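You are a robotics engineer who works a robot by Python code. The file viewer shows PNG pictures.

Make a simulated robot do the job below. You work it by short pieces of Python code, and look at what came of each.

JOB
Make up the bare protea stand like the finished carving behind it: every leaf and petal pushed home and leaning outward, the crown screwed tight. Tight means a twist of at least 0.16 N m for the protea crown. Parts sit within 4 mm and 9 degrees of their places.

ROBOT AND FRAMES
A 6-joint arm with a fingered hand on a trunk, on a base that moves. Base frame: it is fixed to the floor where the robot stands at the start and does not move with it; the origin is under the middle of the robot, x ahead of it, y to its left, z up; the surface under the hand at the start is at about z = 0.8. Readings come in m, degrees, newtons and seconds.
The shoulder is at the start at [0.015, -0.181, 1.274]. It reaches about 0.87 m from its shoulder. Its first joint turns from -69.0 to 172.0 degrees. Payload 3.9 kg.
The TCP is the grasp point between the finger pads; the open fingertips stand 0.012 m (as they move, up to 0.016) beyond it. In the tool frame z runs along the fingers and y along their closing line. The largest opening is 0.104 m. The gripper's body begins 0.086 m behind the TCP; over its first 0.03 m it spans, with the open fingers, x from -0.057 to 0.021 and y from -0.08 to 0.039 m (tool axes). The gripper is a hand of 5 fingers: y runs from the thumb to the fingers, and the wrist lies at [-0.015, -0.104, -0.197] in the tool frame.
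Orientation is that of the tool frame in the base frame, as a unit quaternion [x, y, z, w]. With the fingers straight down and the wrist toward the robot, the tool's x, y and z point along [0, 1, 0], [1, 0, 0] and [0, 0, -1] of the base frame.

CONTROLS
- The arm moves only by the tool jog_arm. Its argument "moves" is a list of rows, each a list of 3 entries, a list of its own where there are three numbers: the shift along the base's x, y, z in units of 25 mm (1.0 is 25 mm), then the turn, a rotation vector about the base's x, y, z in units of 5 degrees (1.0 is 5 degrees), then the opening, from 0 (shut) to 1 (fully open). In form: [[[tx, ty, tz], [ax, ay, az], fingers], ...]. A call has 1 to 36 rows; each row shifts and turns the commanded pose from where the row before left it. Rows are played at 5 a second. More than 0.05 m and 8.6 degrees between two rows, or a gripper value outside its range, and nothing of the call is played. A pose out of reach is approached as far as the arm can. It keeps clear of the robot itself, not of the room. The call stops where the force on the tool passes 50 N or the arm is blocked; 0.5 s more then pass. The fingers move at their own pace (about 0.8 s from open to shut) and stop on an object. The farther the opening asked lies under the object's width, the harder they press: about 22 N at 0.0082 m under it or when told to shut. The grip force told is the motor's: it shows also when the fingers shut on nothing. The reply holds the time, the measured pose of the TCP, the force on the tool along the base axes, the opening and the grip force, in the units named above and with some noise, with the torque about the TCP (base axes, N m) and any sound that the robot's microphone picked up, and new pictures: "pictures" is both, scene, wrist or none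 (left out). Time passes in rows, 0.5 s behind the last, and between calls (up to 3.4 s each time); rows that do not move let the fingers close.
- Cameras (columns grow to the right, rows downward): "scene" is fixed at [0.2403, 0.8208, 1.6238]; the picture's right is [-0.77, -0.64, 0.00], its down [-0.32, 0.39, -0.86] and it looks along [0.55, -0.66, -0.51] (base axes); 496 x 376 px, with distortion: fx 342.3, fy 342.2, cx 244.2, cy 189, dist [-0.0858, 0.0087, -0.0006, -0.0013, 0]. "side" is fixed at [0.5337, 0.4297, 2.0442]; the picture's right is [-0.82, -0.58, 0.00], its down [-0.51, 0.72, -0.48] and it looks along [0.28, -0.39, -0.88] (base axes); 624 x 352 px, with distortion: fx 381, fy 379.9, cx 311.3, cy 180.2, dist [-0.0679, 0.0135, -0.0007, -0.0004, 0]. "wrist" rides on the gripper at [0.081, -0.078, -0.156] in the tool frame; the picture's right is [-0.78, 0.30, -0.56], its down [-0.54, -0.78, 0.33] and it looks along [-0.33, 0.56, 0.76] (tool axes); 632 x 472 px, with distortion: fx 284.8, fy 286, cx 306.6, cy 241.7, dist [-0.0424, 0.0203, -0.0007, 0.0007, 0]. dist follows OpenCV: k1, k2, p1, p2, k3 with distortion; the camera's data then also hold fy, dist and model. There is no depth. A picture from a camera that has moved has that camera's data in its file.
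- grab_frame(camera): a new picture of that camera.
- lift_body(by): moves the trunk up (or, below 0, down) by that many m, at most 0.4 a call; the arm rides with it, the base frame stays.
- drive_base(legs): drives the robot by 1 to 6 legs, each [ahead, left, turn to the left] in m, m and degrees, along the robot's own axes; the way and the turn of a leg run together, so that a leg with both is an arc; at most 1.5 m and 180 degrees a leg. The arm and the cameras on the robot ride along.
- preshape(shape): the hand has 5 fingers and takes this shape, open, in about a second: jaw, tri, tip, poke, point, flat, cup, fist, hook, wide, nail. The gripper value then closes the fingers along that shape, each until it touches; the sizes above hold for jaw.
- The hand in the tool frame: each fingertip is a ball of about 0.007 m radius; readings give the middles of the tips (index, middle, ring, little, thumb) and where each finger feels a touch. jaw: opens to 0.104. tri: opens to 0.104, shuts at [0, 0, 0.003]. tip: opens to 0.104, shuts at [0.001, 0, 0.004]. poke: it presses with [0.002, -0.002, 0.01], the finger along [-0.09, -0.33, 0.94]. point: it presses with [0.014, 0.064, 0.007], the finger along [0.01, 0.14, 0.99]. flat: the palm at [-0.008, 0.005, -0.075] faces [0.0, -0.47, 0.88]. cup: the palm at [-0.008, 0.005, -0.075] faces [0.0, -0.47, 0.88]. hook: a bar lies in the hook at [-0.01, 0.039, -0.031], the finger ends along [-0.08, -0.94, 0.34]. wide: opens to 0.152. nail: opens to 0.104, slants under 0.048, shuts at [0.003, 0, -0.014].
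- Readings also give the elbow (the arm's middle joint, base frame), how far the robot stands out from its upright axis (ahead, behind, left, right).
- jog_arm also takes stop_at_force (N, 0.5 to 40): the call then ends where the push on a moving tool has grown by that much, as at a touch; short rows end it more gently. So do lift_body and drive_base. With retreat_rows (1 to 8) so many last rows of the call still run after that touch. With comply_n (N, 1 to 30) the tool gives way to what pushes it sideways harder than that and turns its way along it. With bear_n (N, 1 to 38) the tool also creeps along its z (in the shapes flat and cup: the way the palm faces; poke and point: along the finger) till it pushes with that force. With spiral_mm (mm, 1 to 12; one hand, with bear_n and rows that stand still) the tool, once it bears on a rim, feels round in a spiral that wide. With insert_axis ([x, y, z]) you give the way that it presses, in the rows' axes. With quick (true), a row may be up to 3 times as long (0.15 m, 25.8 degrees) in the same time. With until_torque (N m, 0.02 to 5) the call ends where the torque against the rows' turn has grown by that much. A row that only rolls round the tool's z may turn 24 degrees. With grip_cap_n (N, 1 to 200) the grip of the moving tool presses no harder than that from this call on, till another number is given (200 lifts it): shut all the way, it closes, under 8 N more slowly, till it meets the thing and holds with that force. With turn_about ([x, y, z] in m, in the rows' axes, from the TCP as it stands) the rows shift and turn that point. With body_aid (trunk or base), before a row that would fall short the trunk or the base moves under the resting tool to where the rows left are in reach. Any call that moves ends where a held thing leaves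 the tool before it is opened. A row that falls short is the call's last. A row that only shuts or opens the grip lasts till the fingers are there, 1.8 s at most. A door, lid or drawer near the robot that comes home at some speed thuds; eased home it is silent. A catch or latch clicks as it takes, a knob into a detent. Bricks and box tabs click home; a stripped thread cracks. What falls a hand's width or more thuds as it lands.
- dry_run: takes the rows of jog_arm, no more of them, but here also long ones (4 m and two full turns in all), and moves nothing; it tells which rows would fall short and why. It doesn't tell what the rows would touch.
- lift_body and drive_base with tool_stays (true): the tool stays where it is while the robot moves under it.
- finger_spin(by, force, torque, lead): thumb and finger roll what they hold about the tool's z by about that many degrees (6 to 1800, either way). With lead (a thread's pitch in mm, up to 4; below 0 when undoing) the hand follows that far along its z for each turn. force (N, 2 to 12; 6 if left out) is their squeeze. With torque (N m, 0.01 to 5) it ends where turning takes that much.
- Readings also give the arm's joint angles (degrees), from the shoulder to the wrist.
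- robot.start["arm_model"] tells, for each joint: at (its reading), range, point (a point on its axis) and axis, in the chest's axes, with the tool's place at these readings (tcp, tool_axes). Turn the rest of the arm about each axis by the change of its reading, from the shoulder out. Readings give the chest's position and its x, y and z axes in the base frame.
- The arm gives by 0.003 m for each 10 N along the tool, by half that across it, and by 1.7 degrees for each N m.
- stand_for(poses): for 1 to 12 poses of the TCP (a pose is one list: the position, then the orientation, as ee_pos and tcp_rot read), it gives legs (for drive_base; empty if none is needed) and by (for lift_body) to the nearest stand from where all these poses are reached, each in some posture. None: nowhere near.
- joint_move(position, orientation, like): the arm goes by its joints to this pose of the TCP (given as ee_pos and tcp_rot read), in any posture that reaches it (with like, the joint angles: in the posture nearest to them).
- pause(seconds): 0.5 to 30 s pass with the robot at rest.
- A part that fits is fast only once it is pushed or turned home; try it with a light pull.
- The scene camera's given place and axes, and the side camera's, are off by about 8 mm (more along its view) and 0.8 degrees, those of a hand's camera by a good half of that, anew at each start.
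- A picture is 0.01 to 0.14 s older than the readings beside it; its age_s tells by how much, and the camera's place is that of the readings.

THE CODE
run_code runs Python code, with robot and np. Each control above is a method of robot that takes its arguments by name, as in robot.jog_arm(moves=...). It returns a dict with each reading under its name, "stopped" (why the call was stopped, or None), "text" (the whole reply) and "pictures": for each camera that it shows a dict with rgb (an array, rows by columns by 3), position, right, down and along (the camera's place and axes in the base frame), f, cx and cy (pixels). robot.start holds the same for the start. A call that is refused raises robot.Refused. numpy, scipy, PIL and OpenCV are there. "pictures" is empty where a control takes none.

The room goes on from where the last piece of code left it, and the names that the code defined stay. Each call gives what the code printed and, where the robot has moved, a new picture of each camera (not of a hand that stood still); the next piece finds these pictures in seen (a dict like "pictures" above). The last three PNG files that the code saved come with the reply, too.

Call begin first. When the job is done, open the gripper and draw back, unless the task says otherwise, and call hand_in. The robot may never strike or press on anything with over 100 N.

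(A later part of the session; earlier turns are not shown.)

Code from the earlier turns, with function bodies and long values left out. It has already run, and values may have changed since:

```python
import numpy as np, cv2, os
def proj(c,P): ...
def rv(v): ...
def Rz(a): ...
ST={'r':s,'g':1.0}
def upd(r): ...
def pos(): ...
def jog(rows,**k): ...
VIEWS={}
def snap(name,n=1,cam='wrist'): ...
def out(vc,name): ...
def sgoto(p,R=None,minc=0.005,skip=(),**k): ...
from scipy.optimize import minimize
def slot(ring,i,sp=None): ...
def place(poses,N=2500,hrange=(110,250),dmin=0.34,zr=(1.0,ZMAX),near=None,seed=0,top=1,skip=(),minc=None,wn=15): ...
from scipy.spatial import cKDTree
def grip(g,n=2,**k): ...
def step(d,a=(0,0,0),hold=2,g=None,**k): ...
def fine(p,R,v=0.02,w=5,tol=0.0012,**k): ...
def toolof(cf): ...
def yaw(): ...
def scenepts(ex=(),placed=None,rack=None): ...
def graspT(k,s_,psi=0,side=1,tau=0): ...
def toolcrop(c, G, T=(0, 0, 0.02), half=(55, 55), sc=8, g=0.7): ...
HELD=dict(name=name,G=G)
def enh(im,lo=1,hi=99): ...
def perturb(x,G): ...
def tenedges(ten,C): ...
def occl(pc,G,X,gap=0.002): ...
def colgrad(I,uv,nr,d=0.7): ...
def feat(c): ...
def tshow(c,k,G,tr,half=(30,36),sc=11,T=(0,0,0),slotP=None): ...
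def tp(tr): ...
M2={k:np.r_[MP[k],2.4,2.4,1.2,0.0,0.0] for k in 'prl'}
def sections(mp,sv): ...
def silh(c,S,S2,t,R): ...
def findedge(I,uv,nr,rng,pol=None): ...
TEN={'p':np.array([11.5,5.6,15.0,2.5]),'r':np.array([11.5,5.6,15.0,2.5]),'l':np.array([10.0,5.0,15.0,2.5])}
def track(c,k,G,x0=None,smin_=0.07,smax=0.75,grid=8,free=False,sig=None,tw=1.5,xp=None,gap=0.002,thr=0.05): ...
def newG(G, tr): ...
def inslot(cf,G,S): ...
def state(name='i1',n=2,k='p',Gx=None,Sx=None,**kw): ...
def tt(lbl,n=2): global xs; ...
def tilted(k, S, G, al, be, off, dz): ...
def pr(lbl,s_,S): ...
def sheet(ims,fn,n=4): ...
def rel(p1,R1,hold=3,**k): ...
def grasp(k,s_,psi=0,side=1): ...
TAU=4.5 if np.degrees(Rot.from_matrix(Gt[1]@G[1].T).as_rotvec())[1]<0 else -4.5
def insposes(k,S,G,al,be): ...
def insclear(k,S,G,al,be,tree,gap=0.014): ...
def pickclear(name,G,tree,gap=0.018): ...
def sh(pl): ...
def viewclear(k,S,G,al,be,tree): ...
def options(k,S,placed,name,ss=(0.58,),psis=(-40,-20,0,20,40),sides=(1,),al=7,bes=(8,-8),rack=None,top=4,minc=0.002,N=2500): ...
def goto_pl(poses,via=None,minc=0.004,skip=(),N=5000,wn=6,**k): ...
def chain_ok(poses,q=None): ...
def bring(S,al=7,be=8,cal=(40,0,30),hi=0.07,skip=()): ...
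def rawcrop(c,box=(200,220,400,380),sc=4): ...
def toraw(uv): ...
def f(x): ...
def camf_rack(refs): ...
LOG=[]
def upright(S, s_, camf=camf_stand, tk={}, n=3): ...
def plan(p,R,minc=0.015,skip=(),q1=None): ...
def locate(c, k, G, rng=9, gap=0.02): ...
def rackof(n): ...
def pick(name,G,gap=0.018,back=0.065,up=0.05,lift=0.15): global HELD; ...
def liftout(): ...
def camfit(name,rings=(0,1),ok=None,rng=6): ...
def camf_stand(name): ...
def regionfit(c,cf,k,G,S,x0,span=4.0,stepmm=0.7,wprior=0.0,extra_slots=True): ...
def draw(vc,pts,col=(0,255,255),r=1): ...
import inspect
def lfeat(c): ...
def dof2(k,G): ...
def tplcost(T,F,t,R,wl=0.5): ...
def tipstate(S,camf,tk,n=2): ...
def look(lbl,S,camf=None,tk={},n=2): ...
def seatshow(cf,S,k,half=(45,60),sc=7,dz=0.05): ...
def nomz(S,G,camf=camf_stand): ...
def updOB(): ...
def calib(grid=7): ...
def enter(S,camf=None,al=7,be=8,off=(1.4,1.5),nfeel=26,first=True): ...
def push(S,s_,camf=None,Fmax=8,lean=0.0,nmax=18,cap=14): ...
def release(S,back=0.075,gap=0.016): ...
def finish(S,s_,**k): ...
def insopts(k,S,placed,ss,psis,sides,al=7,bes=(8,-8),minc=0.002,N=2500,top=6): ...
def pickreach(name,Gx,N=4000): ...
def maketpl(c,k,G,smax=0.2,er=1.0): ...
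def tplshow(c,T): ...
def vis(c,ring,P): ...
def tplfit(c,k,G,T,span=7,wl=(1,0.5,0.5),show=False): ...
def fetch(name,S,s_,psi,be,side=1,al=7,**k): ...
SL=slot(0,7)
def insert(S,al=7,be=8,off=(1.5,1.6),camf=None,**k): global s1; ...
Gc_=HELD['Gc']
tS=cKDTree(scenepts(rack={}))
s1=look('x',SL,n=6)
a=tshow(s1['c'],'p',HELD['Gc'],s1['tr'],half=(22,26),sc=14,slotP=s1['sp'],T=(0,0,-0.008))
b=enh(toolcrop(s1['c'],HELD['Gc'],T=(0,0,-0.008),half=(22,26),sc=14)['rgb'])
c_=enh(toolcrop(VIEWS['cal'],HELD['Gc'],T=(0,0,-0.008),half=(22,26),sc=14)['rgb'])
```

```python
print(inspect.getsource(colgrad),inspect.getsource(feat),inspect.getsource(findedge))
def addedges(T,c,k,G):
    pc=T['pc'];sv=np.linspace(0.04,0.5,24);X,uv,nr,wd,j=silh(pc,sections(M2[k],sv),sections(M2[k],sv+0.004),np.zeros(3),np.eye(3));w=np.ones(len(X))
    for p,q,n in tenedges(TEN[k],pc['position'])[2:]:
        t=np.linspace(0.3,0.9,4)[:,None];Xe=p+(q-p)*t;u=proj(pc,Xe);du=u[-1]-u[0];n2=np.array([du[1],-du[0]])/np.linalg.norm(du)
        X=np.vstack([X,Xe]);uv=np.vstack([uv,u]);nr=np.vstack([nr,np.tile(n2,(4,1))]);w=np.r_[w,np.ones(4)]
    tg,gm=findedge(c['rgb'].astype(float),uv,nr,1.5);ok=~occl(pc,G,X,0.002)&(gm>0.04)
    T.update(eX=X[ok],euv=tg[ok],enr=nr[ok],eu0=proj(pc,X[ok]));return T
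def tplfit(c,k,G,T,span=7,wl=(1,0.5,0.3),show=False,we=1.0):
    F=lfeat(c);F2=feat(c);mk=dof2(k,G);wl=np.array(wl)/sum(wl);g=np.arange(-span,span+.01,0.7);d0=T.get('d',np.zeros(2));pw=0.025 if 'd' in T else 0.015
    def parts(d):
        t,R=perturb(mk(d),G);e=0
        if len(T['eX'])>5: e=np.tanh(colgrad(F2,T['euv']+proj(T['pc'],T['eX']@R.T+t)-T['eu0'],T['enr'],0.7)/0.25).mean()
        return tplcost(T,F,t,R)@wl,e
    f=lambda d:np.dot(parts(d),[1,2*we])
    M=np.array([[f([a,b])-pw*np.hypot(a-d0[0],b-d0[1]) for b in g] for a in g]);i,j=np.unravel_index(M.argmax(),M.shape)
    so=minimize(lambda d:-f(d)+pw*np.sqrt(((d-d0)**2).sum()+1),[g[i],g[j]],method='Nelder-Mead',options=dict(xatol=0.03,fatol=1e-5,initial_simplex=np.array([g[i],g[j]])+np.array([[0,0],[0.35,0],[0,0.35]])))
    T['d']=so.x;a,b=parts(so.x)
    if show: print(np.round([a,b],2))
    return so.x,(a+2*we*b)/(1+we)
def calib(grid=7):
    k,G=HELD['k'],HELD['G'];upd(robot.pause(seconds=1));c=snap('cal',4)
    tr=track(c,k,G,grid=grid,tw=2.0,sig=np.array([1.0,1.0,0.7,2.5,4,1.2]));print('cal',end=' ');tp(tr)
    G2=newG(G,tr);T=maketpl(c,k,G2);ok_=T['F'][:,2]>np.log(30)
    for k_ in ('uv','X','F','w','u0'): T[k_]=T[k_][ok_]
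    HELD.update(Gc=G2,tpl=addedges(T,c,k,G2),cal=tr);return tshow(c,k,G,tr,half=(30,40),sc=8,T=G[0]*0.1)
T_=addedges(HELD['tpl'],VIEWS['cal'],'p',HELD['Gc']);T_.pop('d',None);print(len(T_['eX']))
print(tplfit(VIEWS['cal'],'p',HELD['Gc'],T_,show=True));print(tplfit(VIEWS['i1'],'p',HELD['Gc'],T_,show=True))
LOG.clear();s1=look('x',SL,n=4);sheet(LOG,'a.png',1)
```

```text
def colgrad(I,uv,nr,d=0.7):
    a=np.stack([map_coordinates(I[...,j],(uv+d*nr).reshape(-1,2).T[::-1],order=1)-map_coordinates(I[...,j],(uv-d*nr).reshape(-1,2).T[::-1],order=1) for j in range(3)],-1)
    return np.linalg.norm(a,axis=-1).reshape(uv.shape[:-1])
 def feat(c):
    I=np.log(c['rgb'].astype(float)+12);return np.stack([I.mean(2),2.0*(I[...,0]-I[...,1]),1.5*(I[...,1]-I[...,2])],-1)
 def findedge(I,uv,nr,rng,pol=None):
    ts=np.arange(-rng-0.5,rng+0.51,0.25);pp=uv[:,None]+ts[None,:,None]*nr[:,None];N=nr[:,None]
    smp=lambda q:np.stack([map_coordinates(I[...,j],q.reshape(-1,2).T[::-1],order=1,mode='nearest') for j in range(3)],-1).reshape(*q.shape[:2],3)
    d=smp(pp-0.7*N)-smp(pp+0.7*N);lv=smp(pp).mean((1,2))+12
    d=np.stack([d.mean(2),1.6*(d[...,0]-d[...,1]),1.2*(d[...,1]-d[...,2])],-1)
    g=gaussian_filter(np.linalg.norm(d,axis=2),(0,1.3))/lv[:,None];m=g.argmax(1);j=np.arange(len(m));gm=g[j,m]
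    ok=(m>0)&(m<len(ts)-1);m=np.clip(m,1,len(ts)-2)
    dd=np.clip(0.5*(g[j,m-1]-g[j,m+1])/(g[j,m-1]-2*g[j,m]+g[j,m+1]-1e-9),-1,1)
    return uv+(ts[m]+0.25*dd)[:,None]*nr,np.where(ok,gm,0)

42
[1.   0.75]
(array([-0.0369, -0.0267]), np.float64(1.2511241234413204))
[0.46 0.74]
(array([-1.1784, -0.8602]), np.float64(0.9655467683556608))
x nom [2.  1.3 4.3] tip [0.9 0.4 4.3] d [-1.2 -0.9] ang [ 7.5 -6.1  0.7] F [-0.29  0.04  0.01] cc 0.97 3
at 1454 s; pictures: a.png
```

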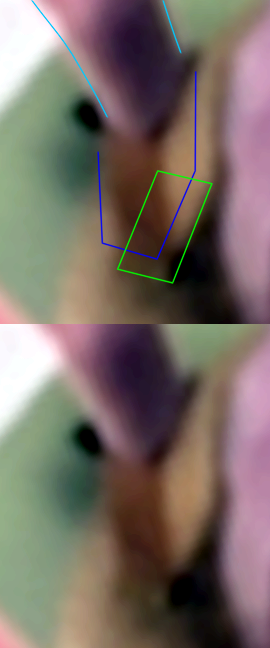

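```python
insert(SL,off=(1.7,1.4),first=False)
```

```text
above nom [2.  1.3 4.3] tip [0.8 0.4 4.3] d [-1.2 -0.9] ang [ 7.5 -6.1  0.7] F [-0.29  0.04  0.01] cc 0.97 3 
above nom [2.8 2.2 3.5] tip [1.8 0.8 3.4] d [-1.  -1.4] ang [ 7.1 -6.2  0.8] F [ 0.13  0.02 -0.39] cc 0.98 3 
feel nom [3.2 2.7 2.9] tip [2.3 0.4 2.8] d [-0.9 -2.3] ang [ 6.6 -6.3  0.8] F [ 0.32 -0.05 -0.26] cc 0.99 3 
feel nom [3.2 2.2 2.4] tip [ 2.5 -0.3  2.3] d [-0.8 -2.4] ang [ 6.5 -6.5  0.9] F [0.12 0.12 0.14] cc 1.0 3 
feel nom [3.6 2.4 1.4] tip [0.2 1.8 1.7] d [-3.3 -0.5] ang [ 7.7 -4.8  0.8] F [ 0.09 -0.04 -0.03] cc 0.99 3 
feel nom [3.6 2.4 1.4] tip [1.  2.1 1.7] d [-2.6 -0.2] ang [ 7.9 -5.2  0.8] F [ 0.15 -0.11 -0.43] cc 0.95 3 
feel nom [3.7 1.8 0.5] tip [1.1 1.5 0.7] d [-2.6 -0.2] ang [ 8.  -5.1  0.7] F [-0.24 -0.03 -0.09] cc 0.98 3 
feel nom [ 3.2  2.5 -1. ] tip [ 0.6  2.6 -0.7] d [-2.6  0.1] ang [ 8.1 -5.2  0.7] F [-0.04 -0.08  0.01] cc 1.01 3 
feel nom [ 3.2  2.  -0.6] tip [ 1.2  2.  -0.4] d [-2.   0.1] ang [ 8.1 -5.6  0.7] F [-0.18  0.13 -0.08] cc 1.0 3 
feel nom [ 2.9  2.1 -2. ] tip [ 1.3  1.9 -1.9] d [-1.6 -0.2] ang [ 7.9 -5.9  0.7] F [-0.04 -0.09  0.03] cc 0.99 3 
feel nom [ 3.   2.4 -2.4] tip [ 1.7  1.6 -2.4] d [-1.2 -0.8] ang [ 7.5 -6.1  0.7] F [ 0.49 -0.28  2.27] cc 0.95 3 
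feel nom [ 2.   2.2 -2.3] tip [ 1.   3.9 -2. ] d [-0.9  1.8] ang [ 9.2 -6.3  0.5] F [ 0.12 -0.48  0.55] cc 1.02 3 
feel nom [ 1.9  0.7 -1.9] tip [ 1.5  3.4 -1.6] d [-0.3  2.7] ang [ 9.8 -6.6  0.4] F [ 0.01  0.12 -0.04] cc 1.0 3 
feel nom [ 1.9  0.7 -2. ] tip [ 1.5  3.5 -1.6] d [-0.3  2.8] ang [ 9.9 -6.6  0.4] F [ 0.03 -0.15  0.07] cc 1.01 3 
feel nom [ 2.3  1.2 -2.3] tip [ 2.   3.8 -1.9] d [-0.2  2.7] ang [ 9.8 -6.7  0.4] F [0.11 0.01 0.11] cc 1.01 3 
feel nom [ 2.1  1.3 -2.3] tip [ 2.   3.6 -2. ] d [-0.1  2.3] ang [ 9.6 -6.7  0.4] F [ 0.01 -0.21  0.16] cc 1.05 3 
feel nom [ 2.1  1.4 -2.6] tip [ 2.2  0.9 -2.7] d [ 0.1 -0.5] ang [ 7.8 -6.9  0.7] F [ 0.11 -0.36  1.82] cc 1.09 3 
feel nom [ 1.4  0.8 -2.4] tip [ 2.1  0.4 -2.5] d [ 0.7 -0.4] ang [ 7.7 -7.4  0.6] F [ 0.06 -0.38  2.38] cc 1.07 3 
feel nom [ 0.6  0.6 -2.3] tip [ 1.8  0.9 -2.4] d [1.2 0.2] ang [ 8.3 -7.7  0.5] F [ 0.1  -0.03  0.44] cc 1.09 3 
feel nom [ 0.7  0.1 -2.5] tip [ 1.6  0.3 -2.6] d [0.9 0.2] ang [ 8.3 -7.5  0.5] F [ 0.33 -0.06  1.24] cc 1.05 3 
feel nom [ 0.4 -0.3 -3.1] tip [ 1.7 -0.1 -3.1] d [1.3 0.1] ang [ 8.1 -7.7  0.5] F [ 0.53 -0.55  3.38] cc 1.05 3 
feel nom [-1.7 -0.6 -2.4] tip [ 1.6 -0.  -2.6] d [3.2 0.4] ang [ 8.4 -9.   0.4] F [-0.16 -0.02  0.44] cc 1.05 3 
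feel nom [-2.5 -0.8 -2.3] tip [ 1.7 -0.3 -2.5] d [4.1 0.4] ang [ 8.3 -9.6  0.4] F [ 0.25 -0.19  1.5 ] cc 1.0 3 
False
at 1482 s; pictures: scene, wrist, side, a.png
```

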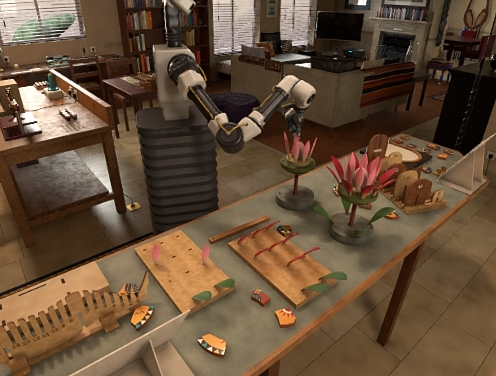

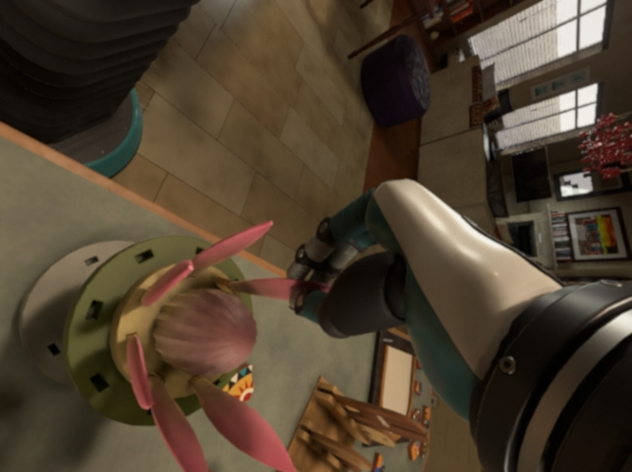

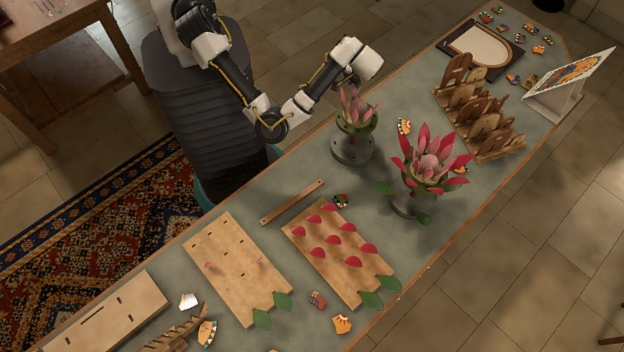

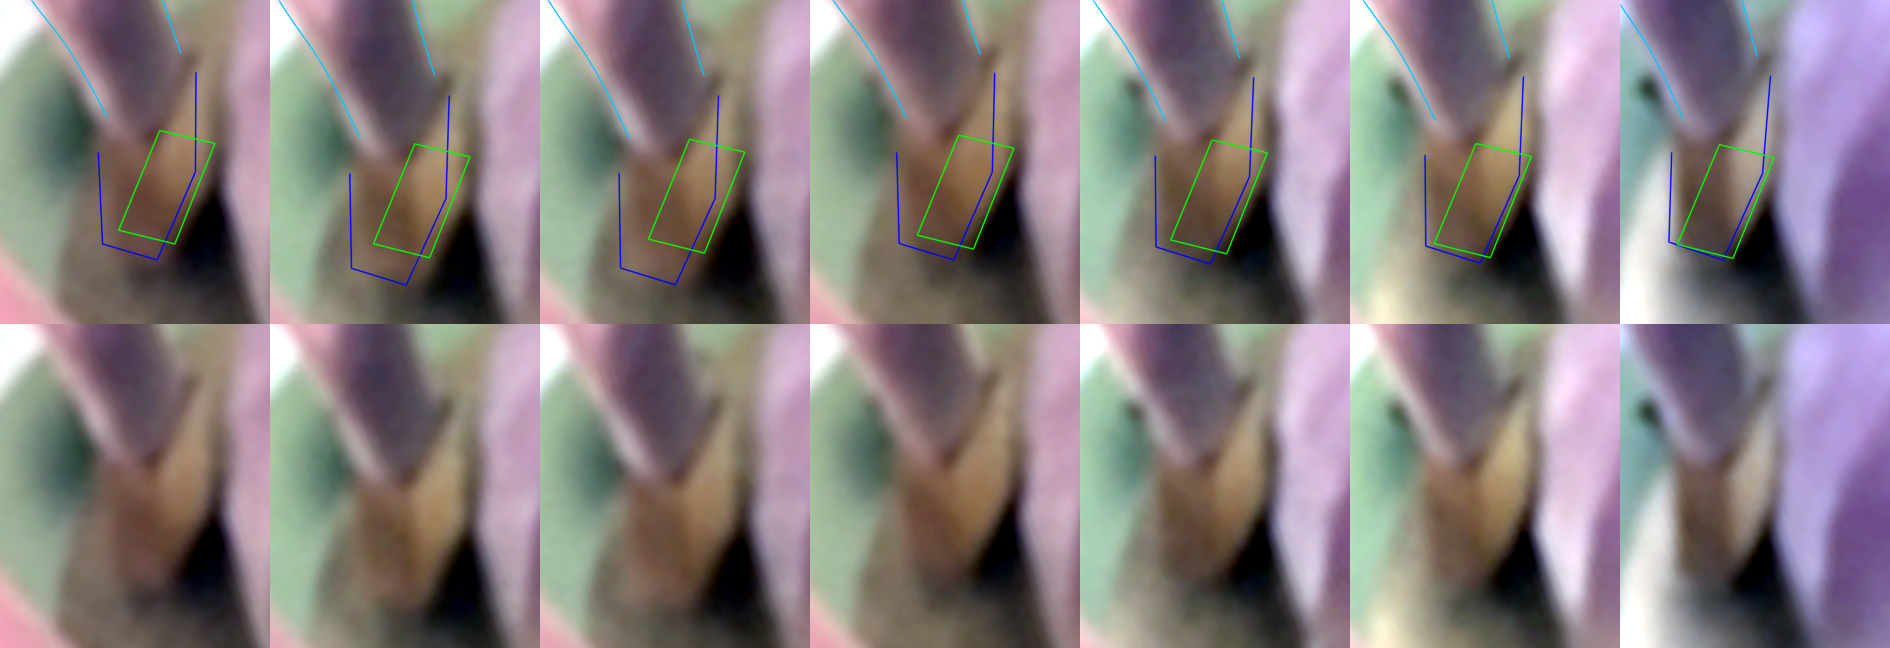

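```python
def tipturn(S,s_,a_deg,d=(0,0,0),hold=4):
    # turn the hand about the tenon's tip (axes of the slot), plus a small shift
    Ra=Rz(S[1]);T=S[0]+Ra@(s_['tip']/1000);p0,R0=toolof(s_['cf']);Rw=rv(Ra@np.radians(a_deg));dp=(Rw@(p0-T)+T-p0)*1000+Ra@np.array(d,float)
    n=int(max(1,np.ceil(max(np.linalg.norm(dp)/2.5,np.linalg.norm(a_deg)/2))));g=ST['g']
    return jog([[(dp/25/n).tolist(),(Ra@np.array(a_deg,float)/5/n).tolist(),g]]*n+[[[0,0,0],[0,0,0],g]]*hold)
LOG.clear();Ra_=Rz(SL[1])
step(Ra_@[3.0,0,0.3],hold=4);s1=look('back',SL)
for a_ in [(-2,1.5,0),(-2,1.5,0),(0,0,4),(0,0,-4),(0,0,-4),(0,0,4)]:
    F=s1['F'][2];tipturn(SL,s1,a_,(0,0,-0.6 if F<0.7 else (0.5 if F>2 else 0)));s1=look(str(a_),SL)
    if s1['nom'][2]<-4.5 and s1['F'][2]<1: break
sheet(LOG,'a.png',7)
```

```text
back nom [ 1.4 -1.4 -2.2] tip [ 2.4 -2.  -2.3] d [ 1.  -0.7] ang [ 7.7 -7.5  0.6] F [ 0.3  -0.2  -0.04] cc 1.01 3 
(-2, 1.5, 0) nom [ 2.6 -1.4 -2.5] tip [ 2.6 -1.8 -2.5] d [-0.1 -0.4] ang [ 5.8 -5.6  0.6] F [ 0.05 -0.06 -0.26] cc 1.01 3 
(-2, 1.5, 0) nom [ 2.1 -1.8 -3. ] tip [ 1.9 -2.3 -3. ] d [-0.3 -0.6] ang [ 3.7 -4.1  0.7] F [ 0.12  0.03 -0.09] cc 1.03 3 
(0, 0, 4) nom [ 2.5 -1.2 -4.3] tip [ 2.1 -1.8 -4.3] d [-0.4 -0.6] ang [ 3.8 -3.8  4.6] F [ 0.28 -0.2   1.79] cc 1.09 3 
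(0, 0, -4) nom [ 3.2 -0.8 -5. ] tip [ 1.5 -2.  -4.8] d [-1.7 -1.1] ang [ 3.4 -3.4  0.8] F [-0.23 -0.39  0.18] cc 1.03 3
at 1489 s; pictures: scene, wrist, side, a.png
```

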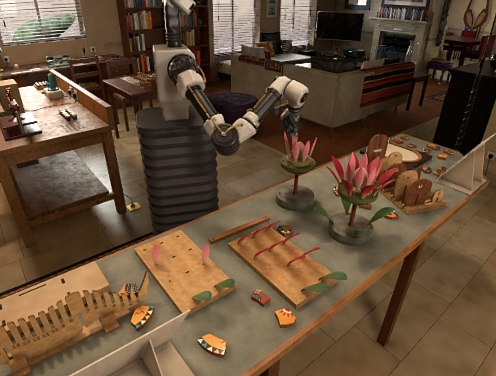

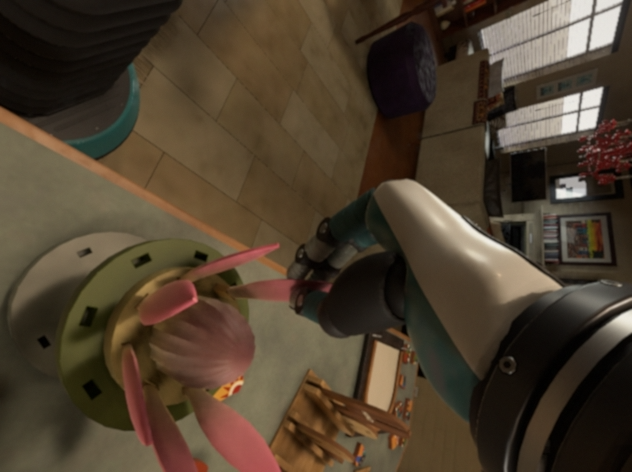

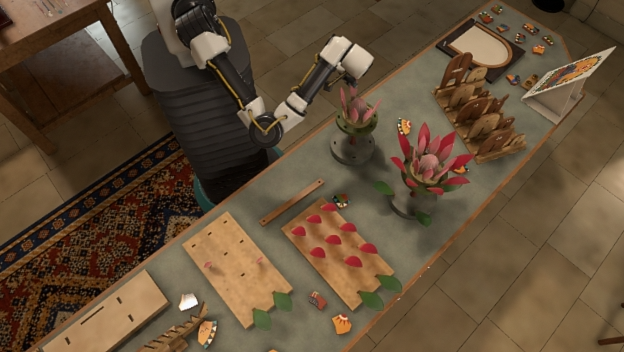

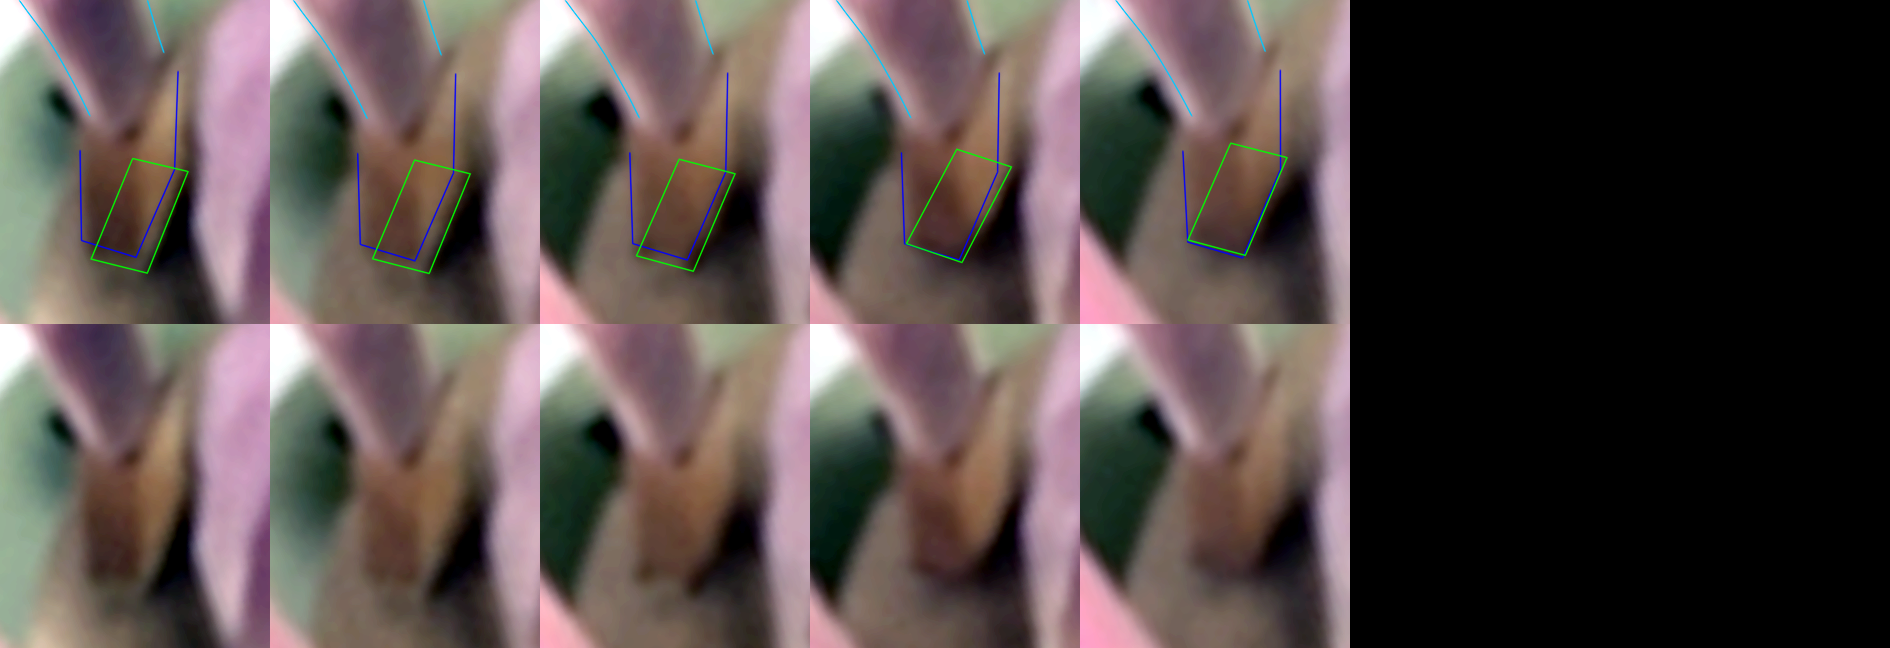

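```python
LOG.clear()
for i in range(5):
    step(Ra_@[0,0,-0.9],hold=4);s1=look('dn',SL)
    if s1['F'][2]>1.0 or s1['nom'][2]<-8: break
if s1['F'][2]<1.0:
    tipturn(SL,s1,(-2,3,0),(0,0,-1));s1=look('up',SL)
    for i in range(10):
        F=s1['F'];step(Ra_@np.r_[np.clip(F[:2]*0.5,-1,1)*(np.abs(F[:2])>0.6),-1.5],hold=3);s1=look('dn',SL)
        if s1['F'][2]>2.5: break
sheet(LOG[::2],'a.png',7)
```

```text
dn nom [ 3.2 -0.9 -5. ] tip [ 1.5 -1.8 -4.8] d [-1.7 -0.9] ang [ 3.5 -3.3  0.8] F [ 0.1   0.01 -0.18] cc 1.04 3 
dn nom [ 3.   0.3 -6.1] tip [ 1.  -0.9 -5.8] d [-2.  -1.2] ang [ 3.2 -3.3  0.8] F [-0.29  0.06 -0.17] cc 1.07 4 
dn nom [ 2.5  0.5 -7.7] tip [ 1.1 -1.1 -7.5] d [-1.4 -1.6] ang [ 3.1 -3.5  0.8] F [ 0.13 -0.33 -0.1 ] cc 1.06 4 
dn nom [ 2.8 -0.1 -8.3] tip [ 1.3 -1.5 -8.2] d [-1.6 -1.4] ang [ 3.2 -3.4  0.8] F [-0.1  -0.   -0.07] cc 1.07 4 
up nom [ 2.1 -0.7 -8.3] tip [ 1.  -2.  -8.1] d [-1.1 -1.3] ang [ 1.3 -0.6  0.8] F [ 0.16 -0.13  0.16] cc 1.03 4 
dn nom [ 1.5 -0.6 -9.7] tip [ 0.7 -2.3 -9.6] d [-0.8 -1.7] ang [ 1.1 -0.8  0.8] F [ 0.12 -0.19 -0.01] cc 1.06 4 
dn nom [  2.   -0.7 -12. ] tip [  1.   -2.3 -11.8] d [-1.  -1.6] ang [ 1.1 -0.6  0.8] F [ 0.12 -0.2  -0.14] cc 1.06 4 
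dn nom [  2.2  -0.1 -13.6] tip [  1.1  -2.8 -13.4] d [-1.1 -2.6] ang [ 0.5 -0.6  1. ] F [-0.45 -0.28  0.12] cc 1.09 4 
dn nom [  1.8   0.1 -15.1] tip [  1.1  -2.5 -14.9] d [-0.8 -2.6] ang [ 0.5 -0.9  1. ] F [-0.19  0.01  0.09] cc 1.01 4 
dn nom [  2.2   0.6 -16. ] tip [  0.9  -2.3 -15.7] d [-1.4 -2.8] ang [ 0.4 -0.4  1. ] F [-0.1  -0.05 -0.15] cc 1.05 4 
dn nom [  2.1   0.1 -17.5] tip [  0.8  -2.8 -17.2] d [-1.4 -2.9] ang [ 0.4 -0.5  1. ] F [-0.25 -0.15  0.02] cc 1.04 4 
dn nom [  1.6   0.1 -18.7] tip [  1.2  -3.5 -18.6] d [-0.5 -3.6] ang [-0.1 -1.   1.1] F [ 0.64 -0.07  2.12] cc 1.0 4 
dn nom [  2.   -0.3 -19.2] tip [  1.5  -4.  -19. ] d [-0.6 -3.7] ang [-0.2 -1.   1.1] F [0.88 0.3  4.79] cc 1.03 4
at 1502 s; pictures: scene, wrist, side, a.png
```

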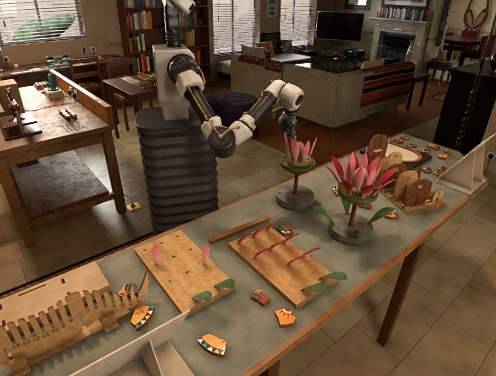

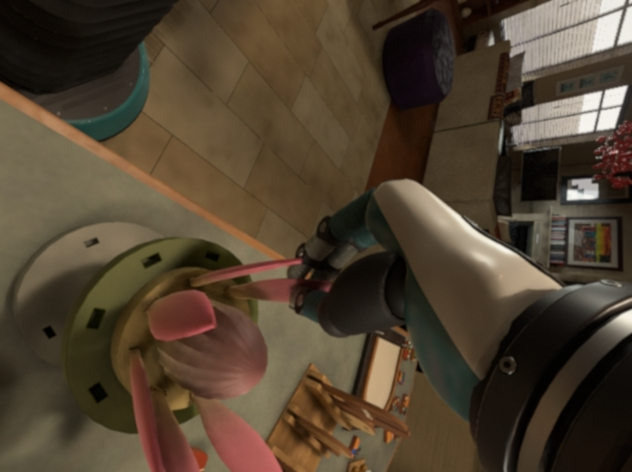

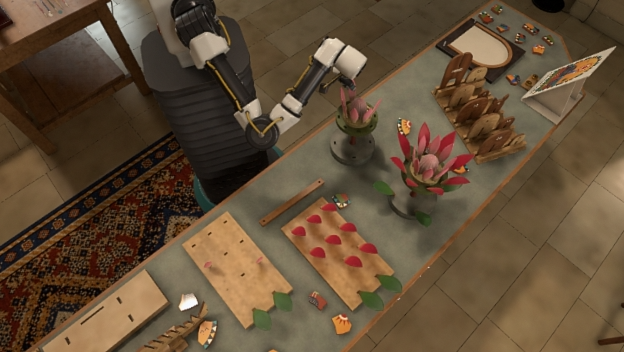

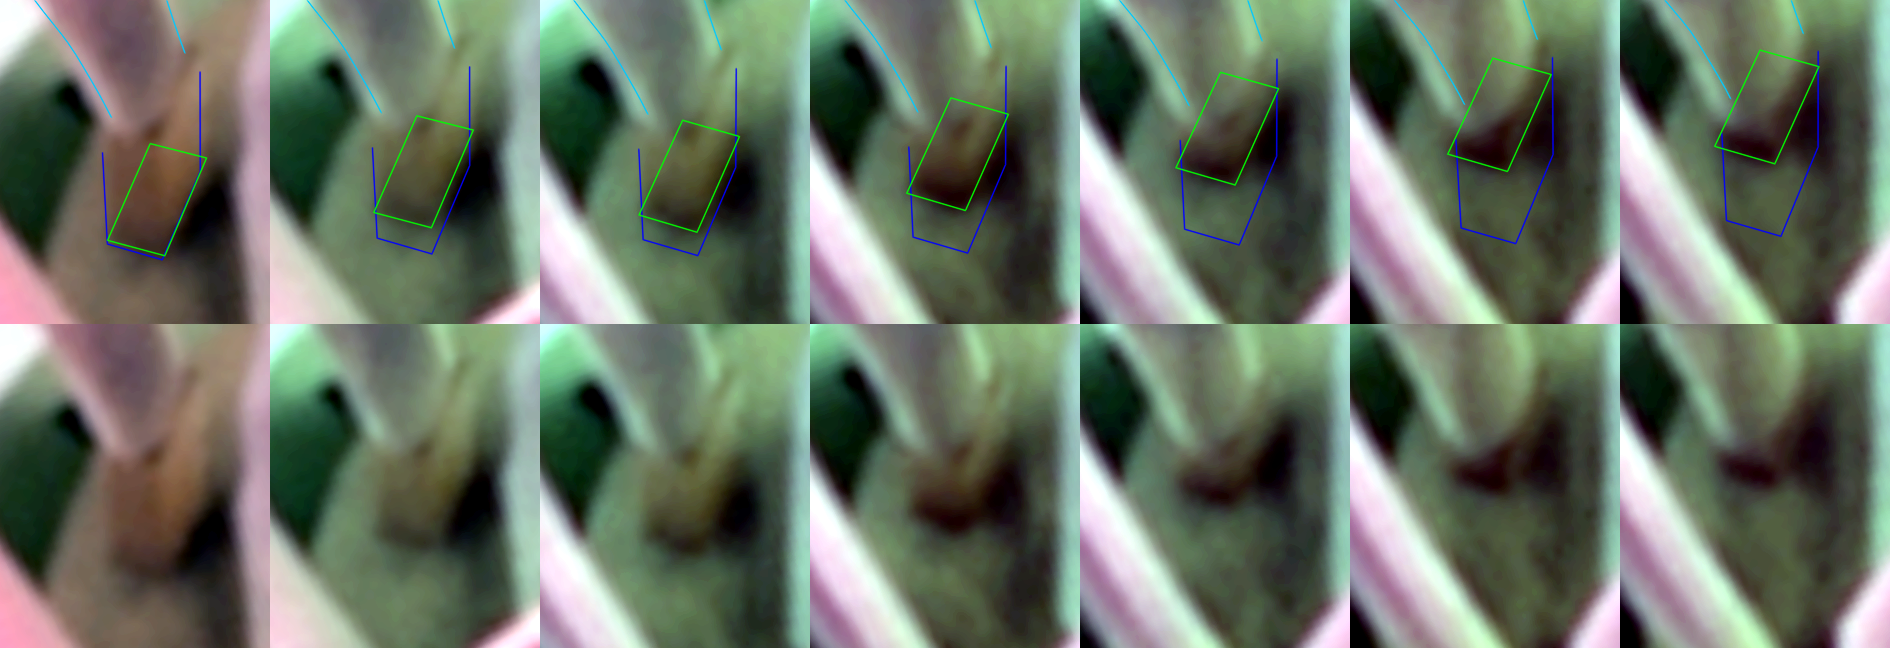

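```python
grip(0,2,grip_cap_n=14)
for i in range(3):
    step((0,0,-1.2),hold=3);s1=look('push',SL)
    if s1['F'][2]>7: break
out(release(SL),'a.png')
def enter(S,camf=None,al=7,be=8,off=(1.6,1.0),nfeel=40,first=True,tilt=None):
    k,G=HELD['k'],HELD['Gc'];Ra=Rz(S[1]);HELD['S']=S;LOG.clear();sg=np.array([np.sign(al),np.sign(be)]);tg=np.array([off[0],off[1]*sg[1]]);L=lambda l:look(l,S,camf)
    if first: fine(*tilted(k,S,G,al,be,tg,18),stop_at_force=3);fine(*tilted(k,S,G,al,be,tg,4.5),stop_at_force=2,v=0.005);HELD['left']=3
    for i in range(6):
        s_=L('above');e=tg-s_['tip'][:2];dz=s_['tip'][2]-2.8
        if s_['tr']['conf']<0.6 or np.abs(e).max()>8: raise RuntimeError('bad look')
        if np.abs(e).max()<0.7 and dz<1.0: break
        step(Ra@np.r_[e*0.8,-dz*0.8 if np.abs(e).max()<3 else 0],hold=3)
    cmd=np.zeros(2);s_['ok']=False
    for i in range(nfeel):
        F=s_['F'][2];z=s_['nom'][2]
        if z<-7.5 and F<0.8 and HELD['left']==0: s_['ok']=True;return s_
        if F<0.55 and z<-3.3 and HELD['left']>0:
            tipturn(S,s_,(-be/3,al/3,0),(0,0,-0.6),hold=5);HELD['left']-=1
        else:
            d=np.r_[-0.05*sg[0]*(z>-3),0,-0.7 if z>-4.5 else -1.1] if F<0.55 else np.r_[-0.45*sg[0]*(cmd[0]*sg[0]>-2.6),-0.7*sg[1],min(0.3+0.3*F,1.1)]
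            cmd+=d[:2]
            if abs(cmd[1])>5.5: break
            step(Ra@d,hold=5)
        s_=L('feel');s_['ok']=False
    return s_
def push(S,s_,camf=None,Fmax=7,lean=0.0,nmax=18,cap=14):
    Ra=Rz(S[1]);L=lambda l:look(l,S,camf);hard=False;zc=None
    for i in range(nmax):
        F=s_['F'];e=F[:2]-[lean*F[2],0];lat=np.clip(e*0.5,-1,1)*(np.abs(e)>0.6);z=s_['nom'][2]
        if not hard and (z<-12 or F[2]>2.5): grip(0,2,grip_cap_n=cap);hard=True
        step(Ra@np.r_[lat,-2.2 if (F[2]<1 and z>-13) else -1.3],hold=3);s_=L('push')
        if s_['F'][2]>Fmax or s_['nom'][2]<-22: break
    return s_
def finish(S,s_,**k):
    s_=push(S,s_,k.get('camf'),Fmax=k.get('Fmax',7),cap=k.get('cap',14),lean=k.get('lean',0))
    if s_['nom'][2]<-14 and s_['F'][2]>3: return s_,release(S,back=k.get('back',0.075),gap=k.get('gap',0.016))
    print('NOT released');return s_,None
```

```text
push nom [  2.   -0.3 -19.6] tip [  1.5  -4.5 -19.4] d [-0.6 -4.1] ang [-0.5 -0.9  1.1] F [-0.2   0.54  6.46] cc 1.02 4 
push nom [  2.2   0.2 -19.8] tip [  1.4  -4.6 -19.5] d [-0.9 -4.7] ang [-1.  -0.6  1.2] F [-0.92  0.27  8.42] cc 1.01 4
at 1511 s; pictures: scene, wrist, side, a.png
```

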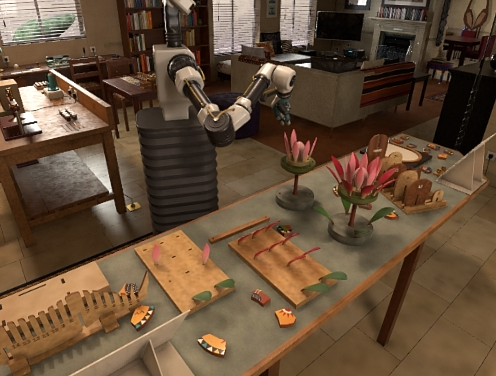

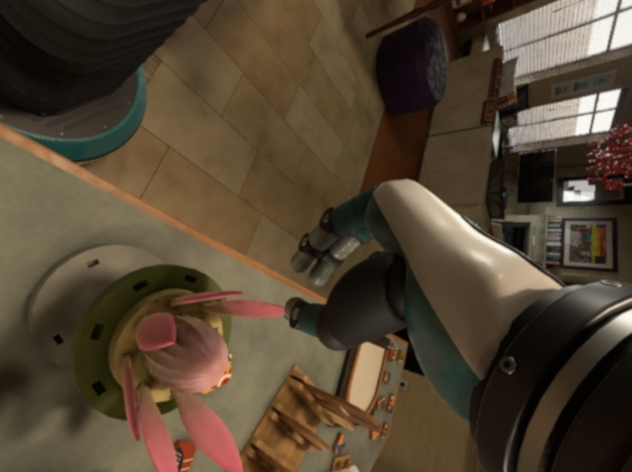

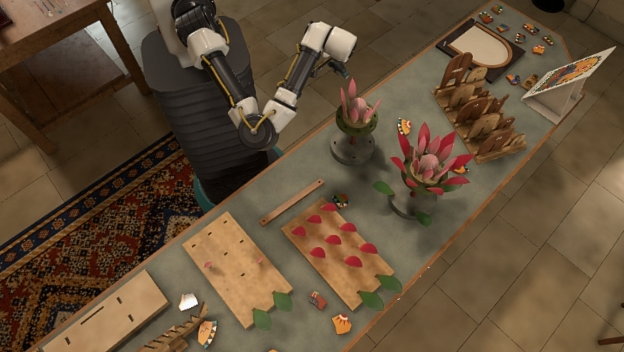

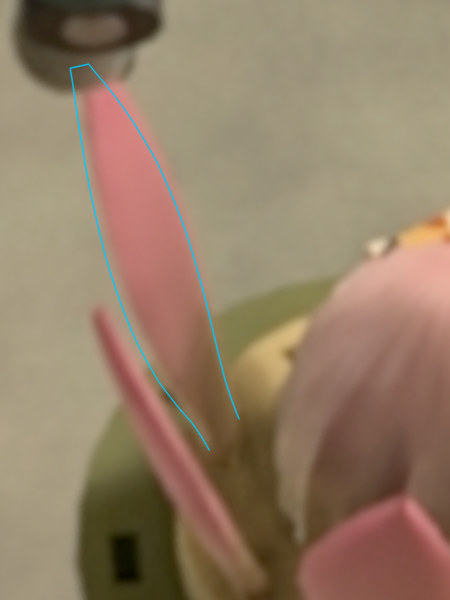

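```python
sgoto(pos()+[0,0,0.06],minc=0.0)
SL=slot(0,6);fetch('p6',SL,0.54,0,8)
```

```text
clear 13 45
base [   1.5273   -0.1274 -164.6   ] 1.332 S 22.0
pre 0.1 x [ 1.4 -3.9 -0.   0.3 -0.2  0.1] tip [ 1.95 -3.19 -0.12] ten [11.5  5.8 16.3  2.5] 44 0 0.09
at x [ 0.6  1.3  0.  -0.1  0.3  0.1] tip [0.26 1.13 0.08] ten [11.5  5.8 16.3  2.5] 31 0 0.17
grip 7.7 [ 0.23 -0.06 -0.07] [[0.007, 0.0023, 0.0036], [-0.0067, 0.002, 0.0044], None, None, [0.0, -0.0039, 0.0044]]
out [[0.0072, 0.0033, 0.0028], [-0.007, 0.0021, 0.0035], None, None, [-0.0001, -0.0034, 0.0041]]
lifted x [ 0.3  0.6 -0.2  2.3  1.9  1. ] tip [-2.34  3.4   0.44] ten [11.5  5.8 16.3  2.5] 36 0 0.17
up [[0.0076, 0.0024, 0.0029], [-0.0077, 0.0018, 0.0038], None, None, [-0.0004, -0.0028, 0.0039]]
base [   1.5191   -0.1319 -113.4   ] 1.332 S 5.6
margin 9.852564072396305
cal x [-0.8  0.1  0.1 -0.1 -2.5 -2.2] tip [ 2.62  0.5  -0.53] ten [11.5  5.8 16.3  2.5] 35 18 0.19
at 1559 s; pictures: scene, wrist, side, a.png
```

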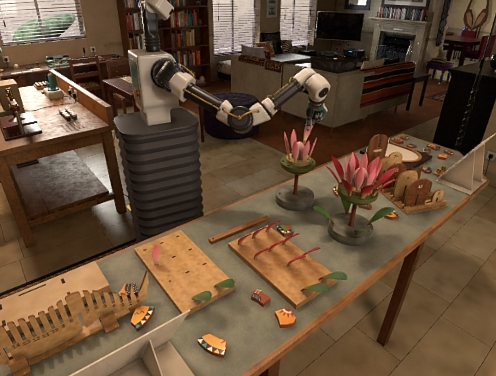

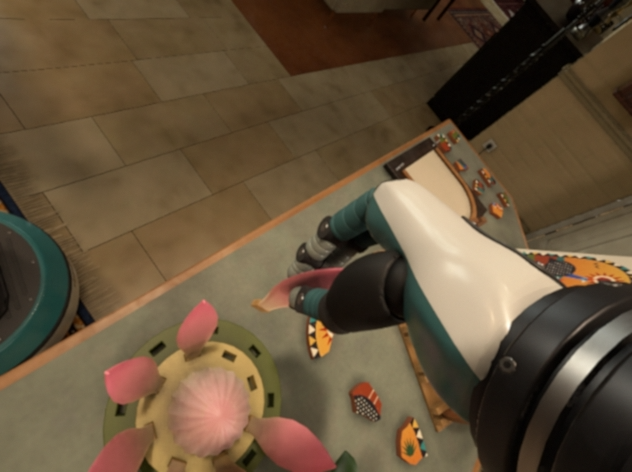

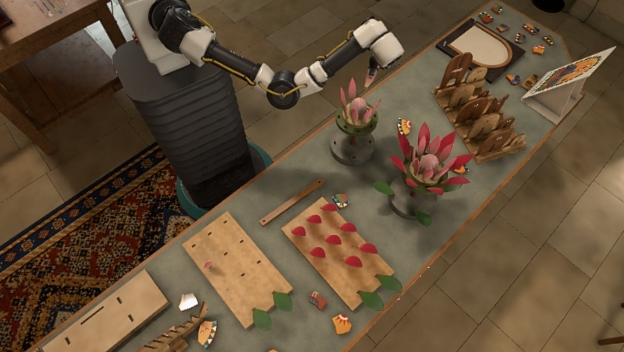

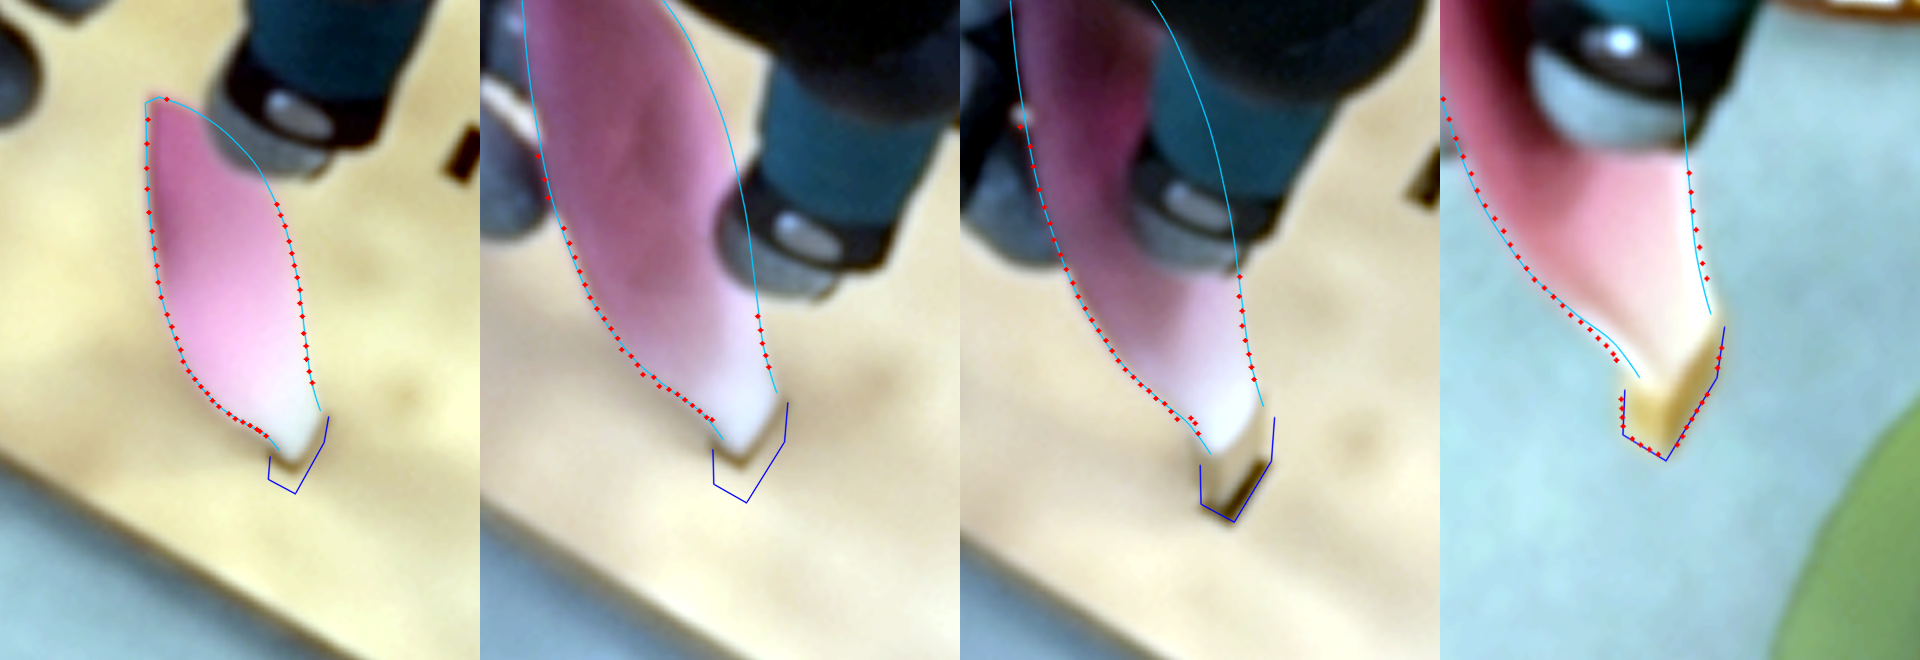

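```python
insert(SL,off=(1.3,1.0))
```

```text
above nom [ 2.  -0.2  5.4] tip [1.9 0.8 5.6] d [-0.1  1. ] ang [ 8.8 -7.2  0.3] F [-0.09  0.08  0.29] cc 1.24 2 
above nom [ 1.7 -0.   3.3] tip [1.5 1.  3.5] d [-0.1  1.1] ang [ 8.7 -7.1  0.3] F [-0.05 -0.02 -0.07] cc 1.24 2 
feel nom [1.8 0.1 3.4] tip [1.7 1.4 3.6] d [-0.1  1.3] ang [ 8.9 -7.2  0.2] F [ 0.15 -0.04 -0.01] cc 1.24 2 
feel nom [ 2.1 -0.5  2.4] tip [1.9 0.8 2.6] d [-0.1  1.3] ang [ 8.9 -7.2  0.2] F [ 0.09 -0.2   0.27] cc 1.25 2 
feel nom [ 1.4 -0.5  1.3] tip [1.3 0.7 1.5] d [-0.1  1.2] ang [ 8.8 -7.2  0.3] F [ 0.09 -0.06 -0.08] cc 1.23 2 
feel nom [ 1.8 -0.2  0.9] tip [1.7 1.  1. ] d [-0.1  1.2] ang [ 9.  -7.3  0.2] F [0.02 0.05 0.17] cc 1.23 2 
feel nom [ 1.8 -0.3  0.9] tip [1.8 0.9 1.1] d [0.  1.2] ang [ 9.  -7.3  0.2] F [-0.21 -0.32 -0.07] cc 1.23 2 
feel nom [ 2.2  0.1 -0.2] tip [ 1.7  1.1 -0. ] d [-0.5  1. ] ang [ 8.7 -6.9  0.3] F [0.08 0.08 0.06] cc 1.2 2 
feel nom [ 1.8  0.4 -0.9] tip [ 0.9  0.3 -0.9] d [-0.9 -0.1] ang [ 8.  -6.7  0.4] F [ 0.06 -0.13 -0.07] cc 1.18 2 
feel nom [ 1.8  0.3 -0.9] tip [ 0.5  0.1 -0.8] d [-1.3 -0.2] ang [ 7.9 -6.4  0.5] F [0.34 0.26 0.06] cc 1.19 2 
feel nom [ 0.8  0.3 -1.9] tip [ 1.1 -0.4 -2. ] d [ 0.3 -0.7] ang [ 7.5 -7.5  0.5] F [0.12 0.19 0.08] cc 1.16 2 
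feel nom [ 1.5 -0.3 -2.8] tip [ 1.1 -0.9 -2.9] d [-0.4 -0.7] ang [ 7.5 -7.1  0.4] F [ 0.07 -0.11  0.04] cc 1.19 2 
feel nom [ 1.3 -0.8 -4.9] tip [ 1.5 -1.3 -5. ] d [ 0.2 -0.5] ang [ 7.7 -7.5  0.4] F [ 0.23  0.07 -0.14] cc 1.18 1 
feel nom [ 1.   0.3 -4.6] tip [ 0.8 -0.8 -4.7] d [-0.2 -1. ] ang [ 4.8 -5.   0.5] F [-0.08  0.06 -0.08] cc 1.24 2 
feel nom [ 2.1  0.1 -5. ] tip [ 0.6 -0.2 -4.8] d [-1.5 -0.3] ang [ 2.5 -1.6  0.4] F [-0.14  0.02  0.04] cc 1.24 1 
feel nom [ 1.4  0.1 -4.7] tip [-0.  -0.2 -4.4] d [-1.4 -0.2] ang [-0.   0.8  0.5] F [-0.21  0.25  0.3 ] cc 1.25 1 
feel nom [ 1.6  0.5 -6.4] tip [ 0.   0.2 -6. ] d [-1.6 -0.2] ang [0.  1.  0.5] F [ 0.13 -0.06  0.35] cc 1.25 1 
feel nom [ 1.8  0.2 -7.9] tip [ 0.2 -0.1 -7.5] d [-1.6 -0.3] ang [-0.1  0.9  0.5] F [-0.08 -0.41  0.25] cc 1.25 1 
True
push nom [ 1.2  0.3 -9.7] tip [ 0.2 -0.4 -9.4] d [-1.  -0.7] ang [-0.5  0.5  0.5] F [ 0.07 -0.19  0.56] cc 1.25 1 
push nom [  2.1   0.7 -11.4] tip [  0.6  -0.2 -11.1] d [-1.5 -0.8] ang [-0.4  0.9  0.5] F [-0.26 -0.02  1.24] cc 1.19 1 
push nom [  1.6   0.1 -13.1] tip [  0.6  -0.7 -12.9] d [-1.  -0.8] ang [-0.4  0.5  0.6] F [-0.19  0.16  1.49] cc 1.17 1 
push nom [  1.2   0.1 -13.4] tip [  0.7  -0.8 -13.3] d [-0.5 -0.9] ang [-0.4  0.1  0.6] F [-0.26 -0.04  1.79] cc 1.19 1 
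push nom [  1.2   1.1 -13.5] tip [  0.6  -1.  -13.4] d [-0.6 -2.1] ang [-1.5  0.1  0.6] F [-0.18 -0.91  5.12] cc 1.17 1 
push nom [  1.5  -0.1 -14.2] tip [  0.7  -1.2 -14.1] d [-0.7 -1.2] ang [-0.8  0.1  0.6] F [ 0.04 -0.11  6.6 ] cc 1.18 1 
push nom [  1.    0.2 -15.1] tip [  0.8  -1.4 -15.1] d [-0.2 -1.6] ang [-1.2 -0.2  0.6] F [ 0.09 -0.13  6.46] cc 1.16 1 
push nom [  1.3   0.2 -15.6] tip [  0.9  -1.5 -15.5] d [-0.4 -1.7] ang [-1.3 -0.1  0.6] F [-0.79 -0.26  8.71] cc 1.18 1
at 1603 s; pictures: scene, wrist, side, a.png, b.png
```

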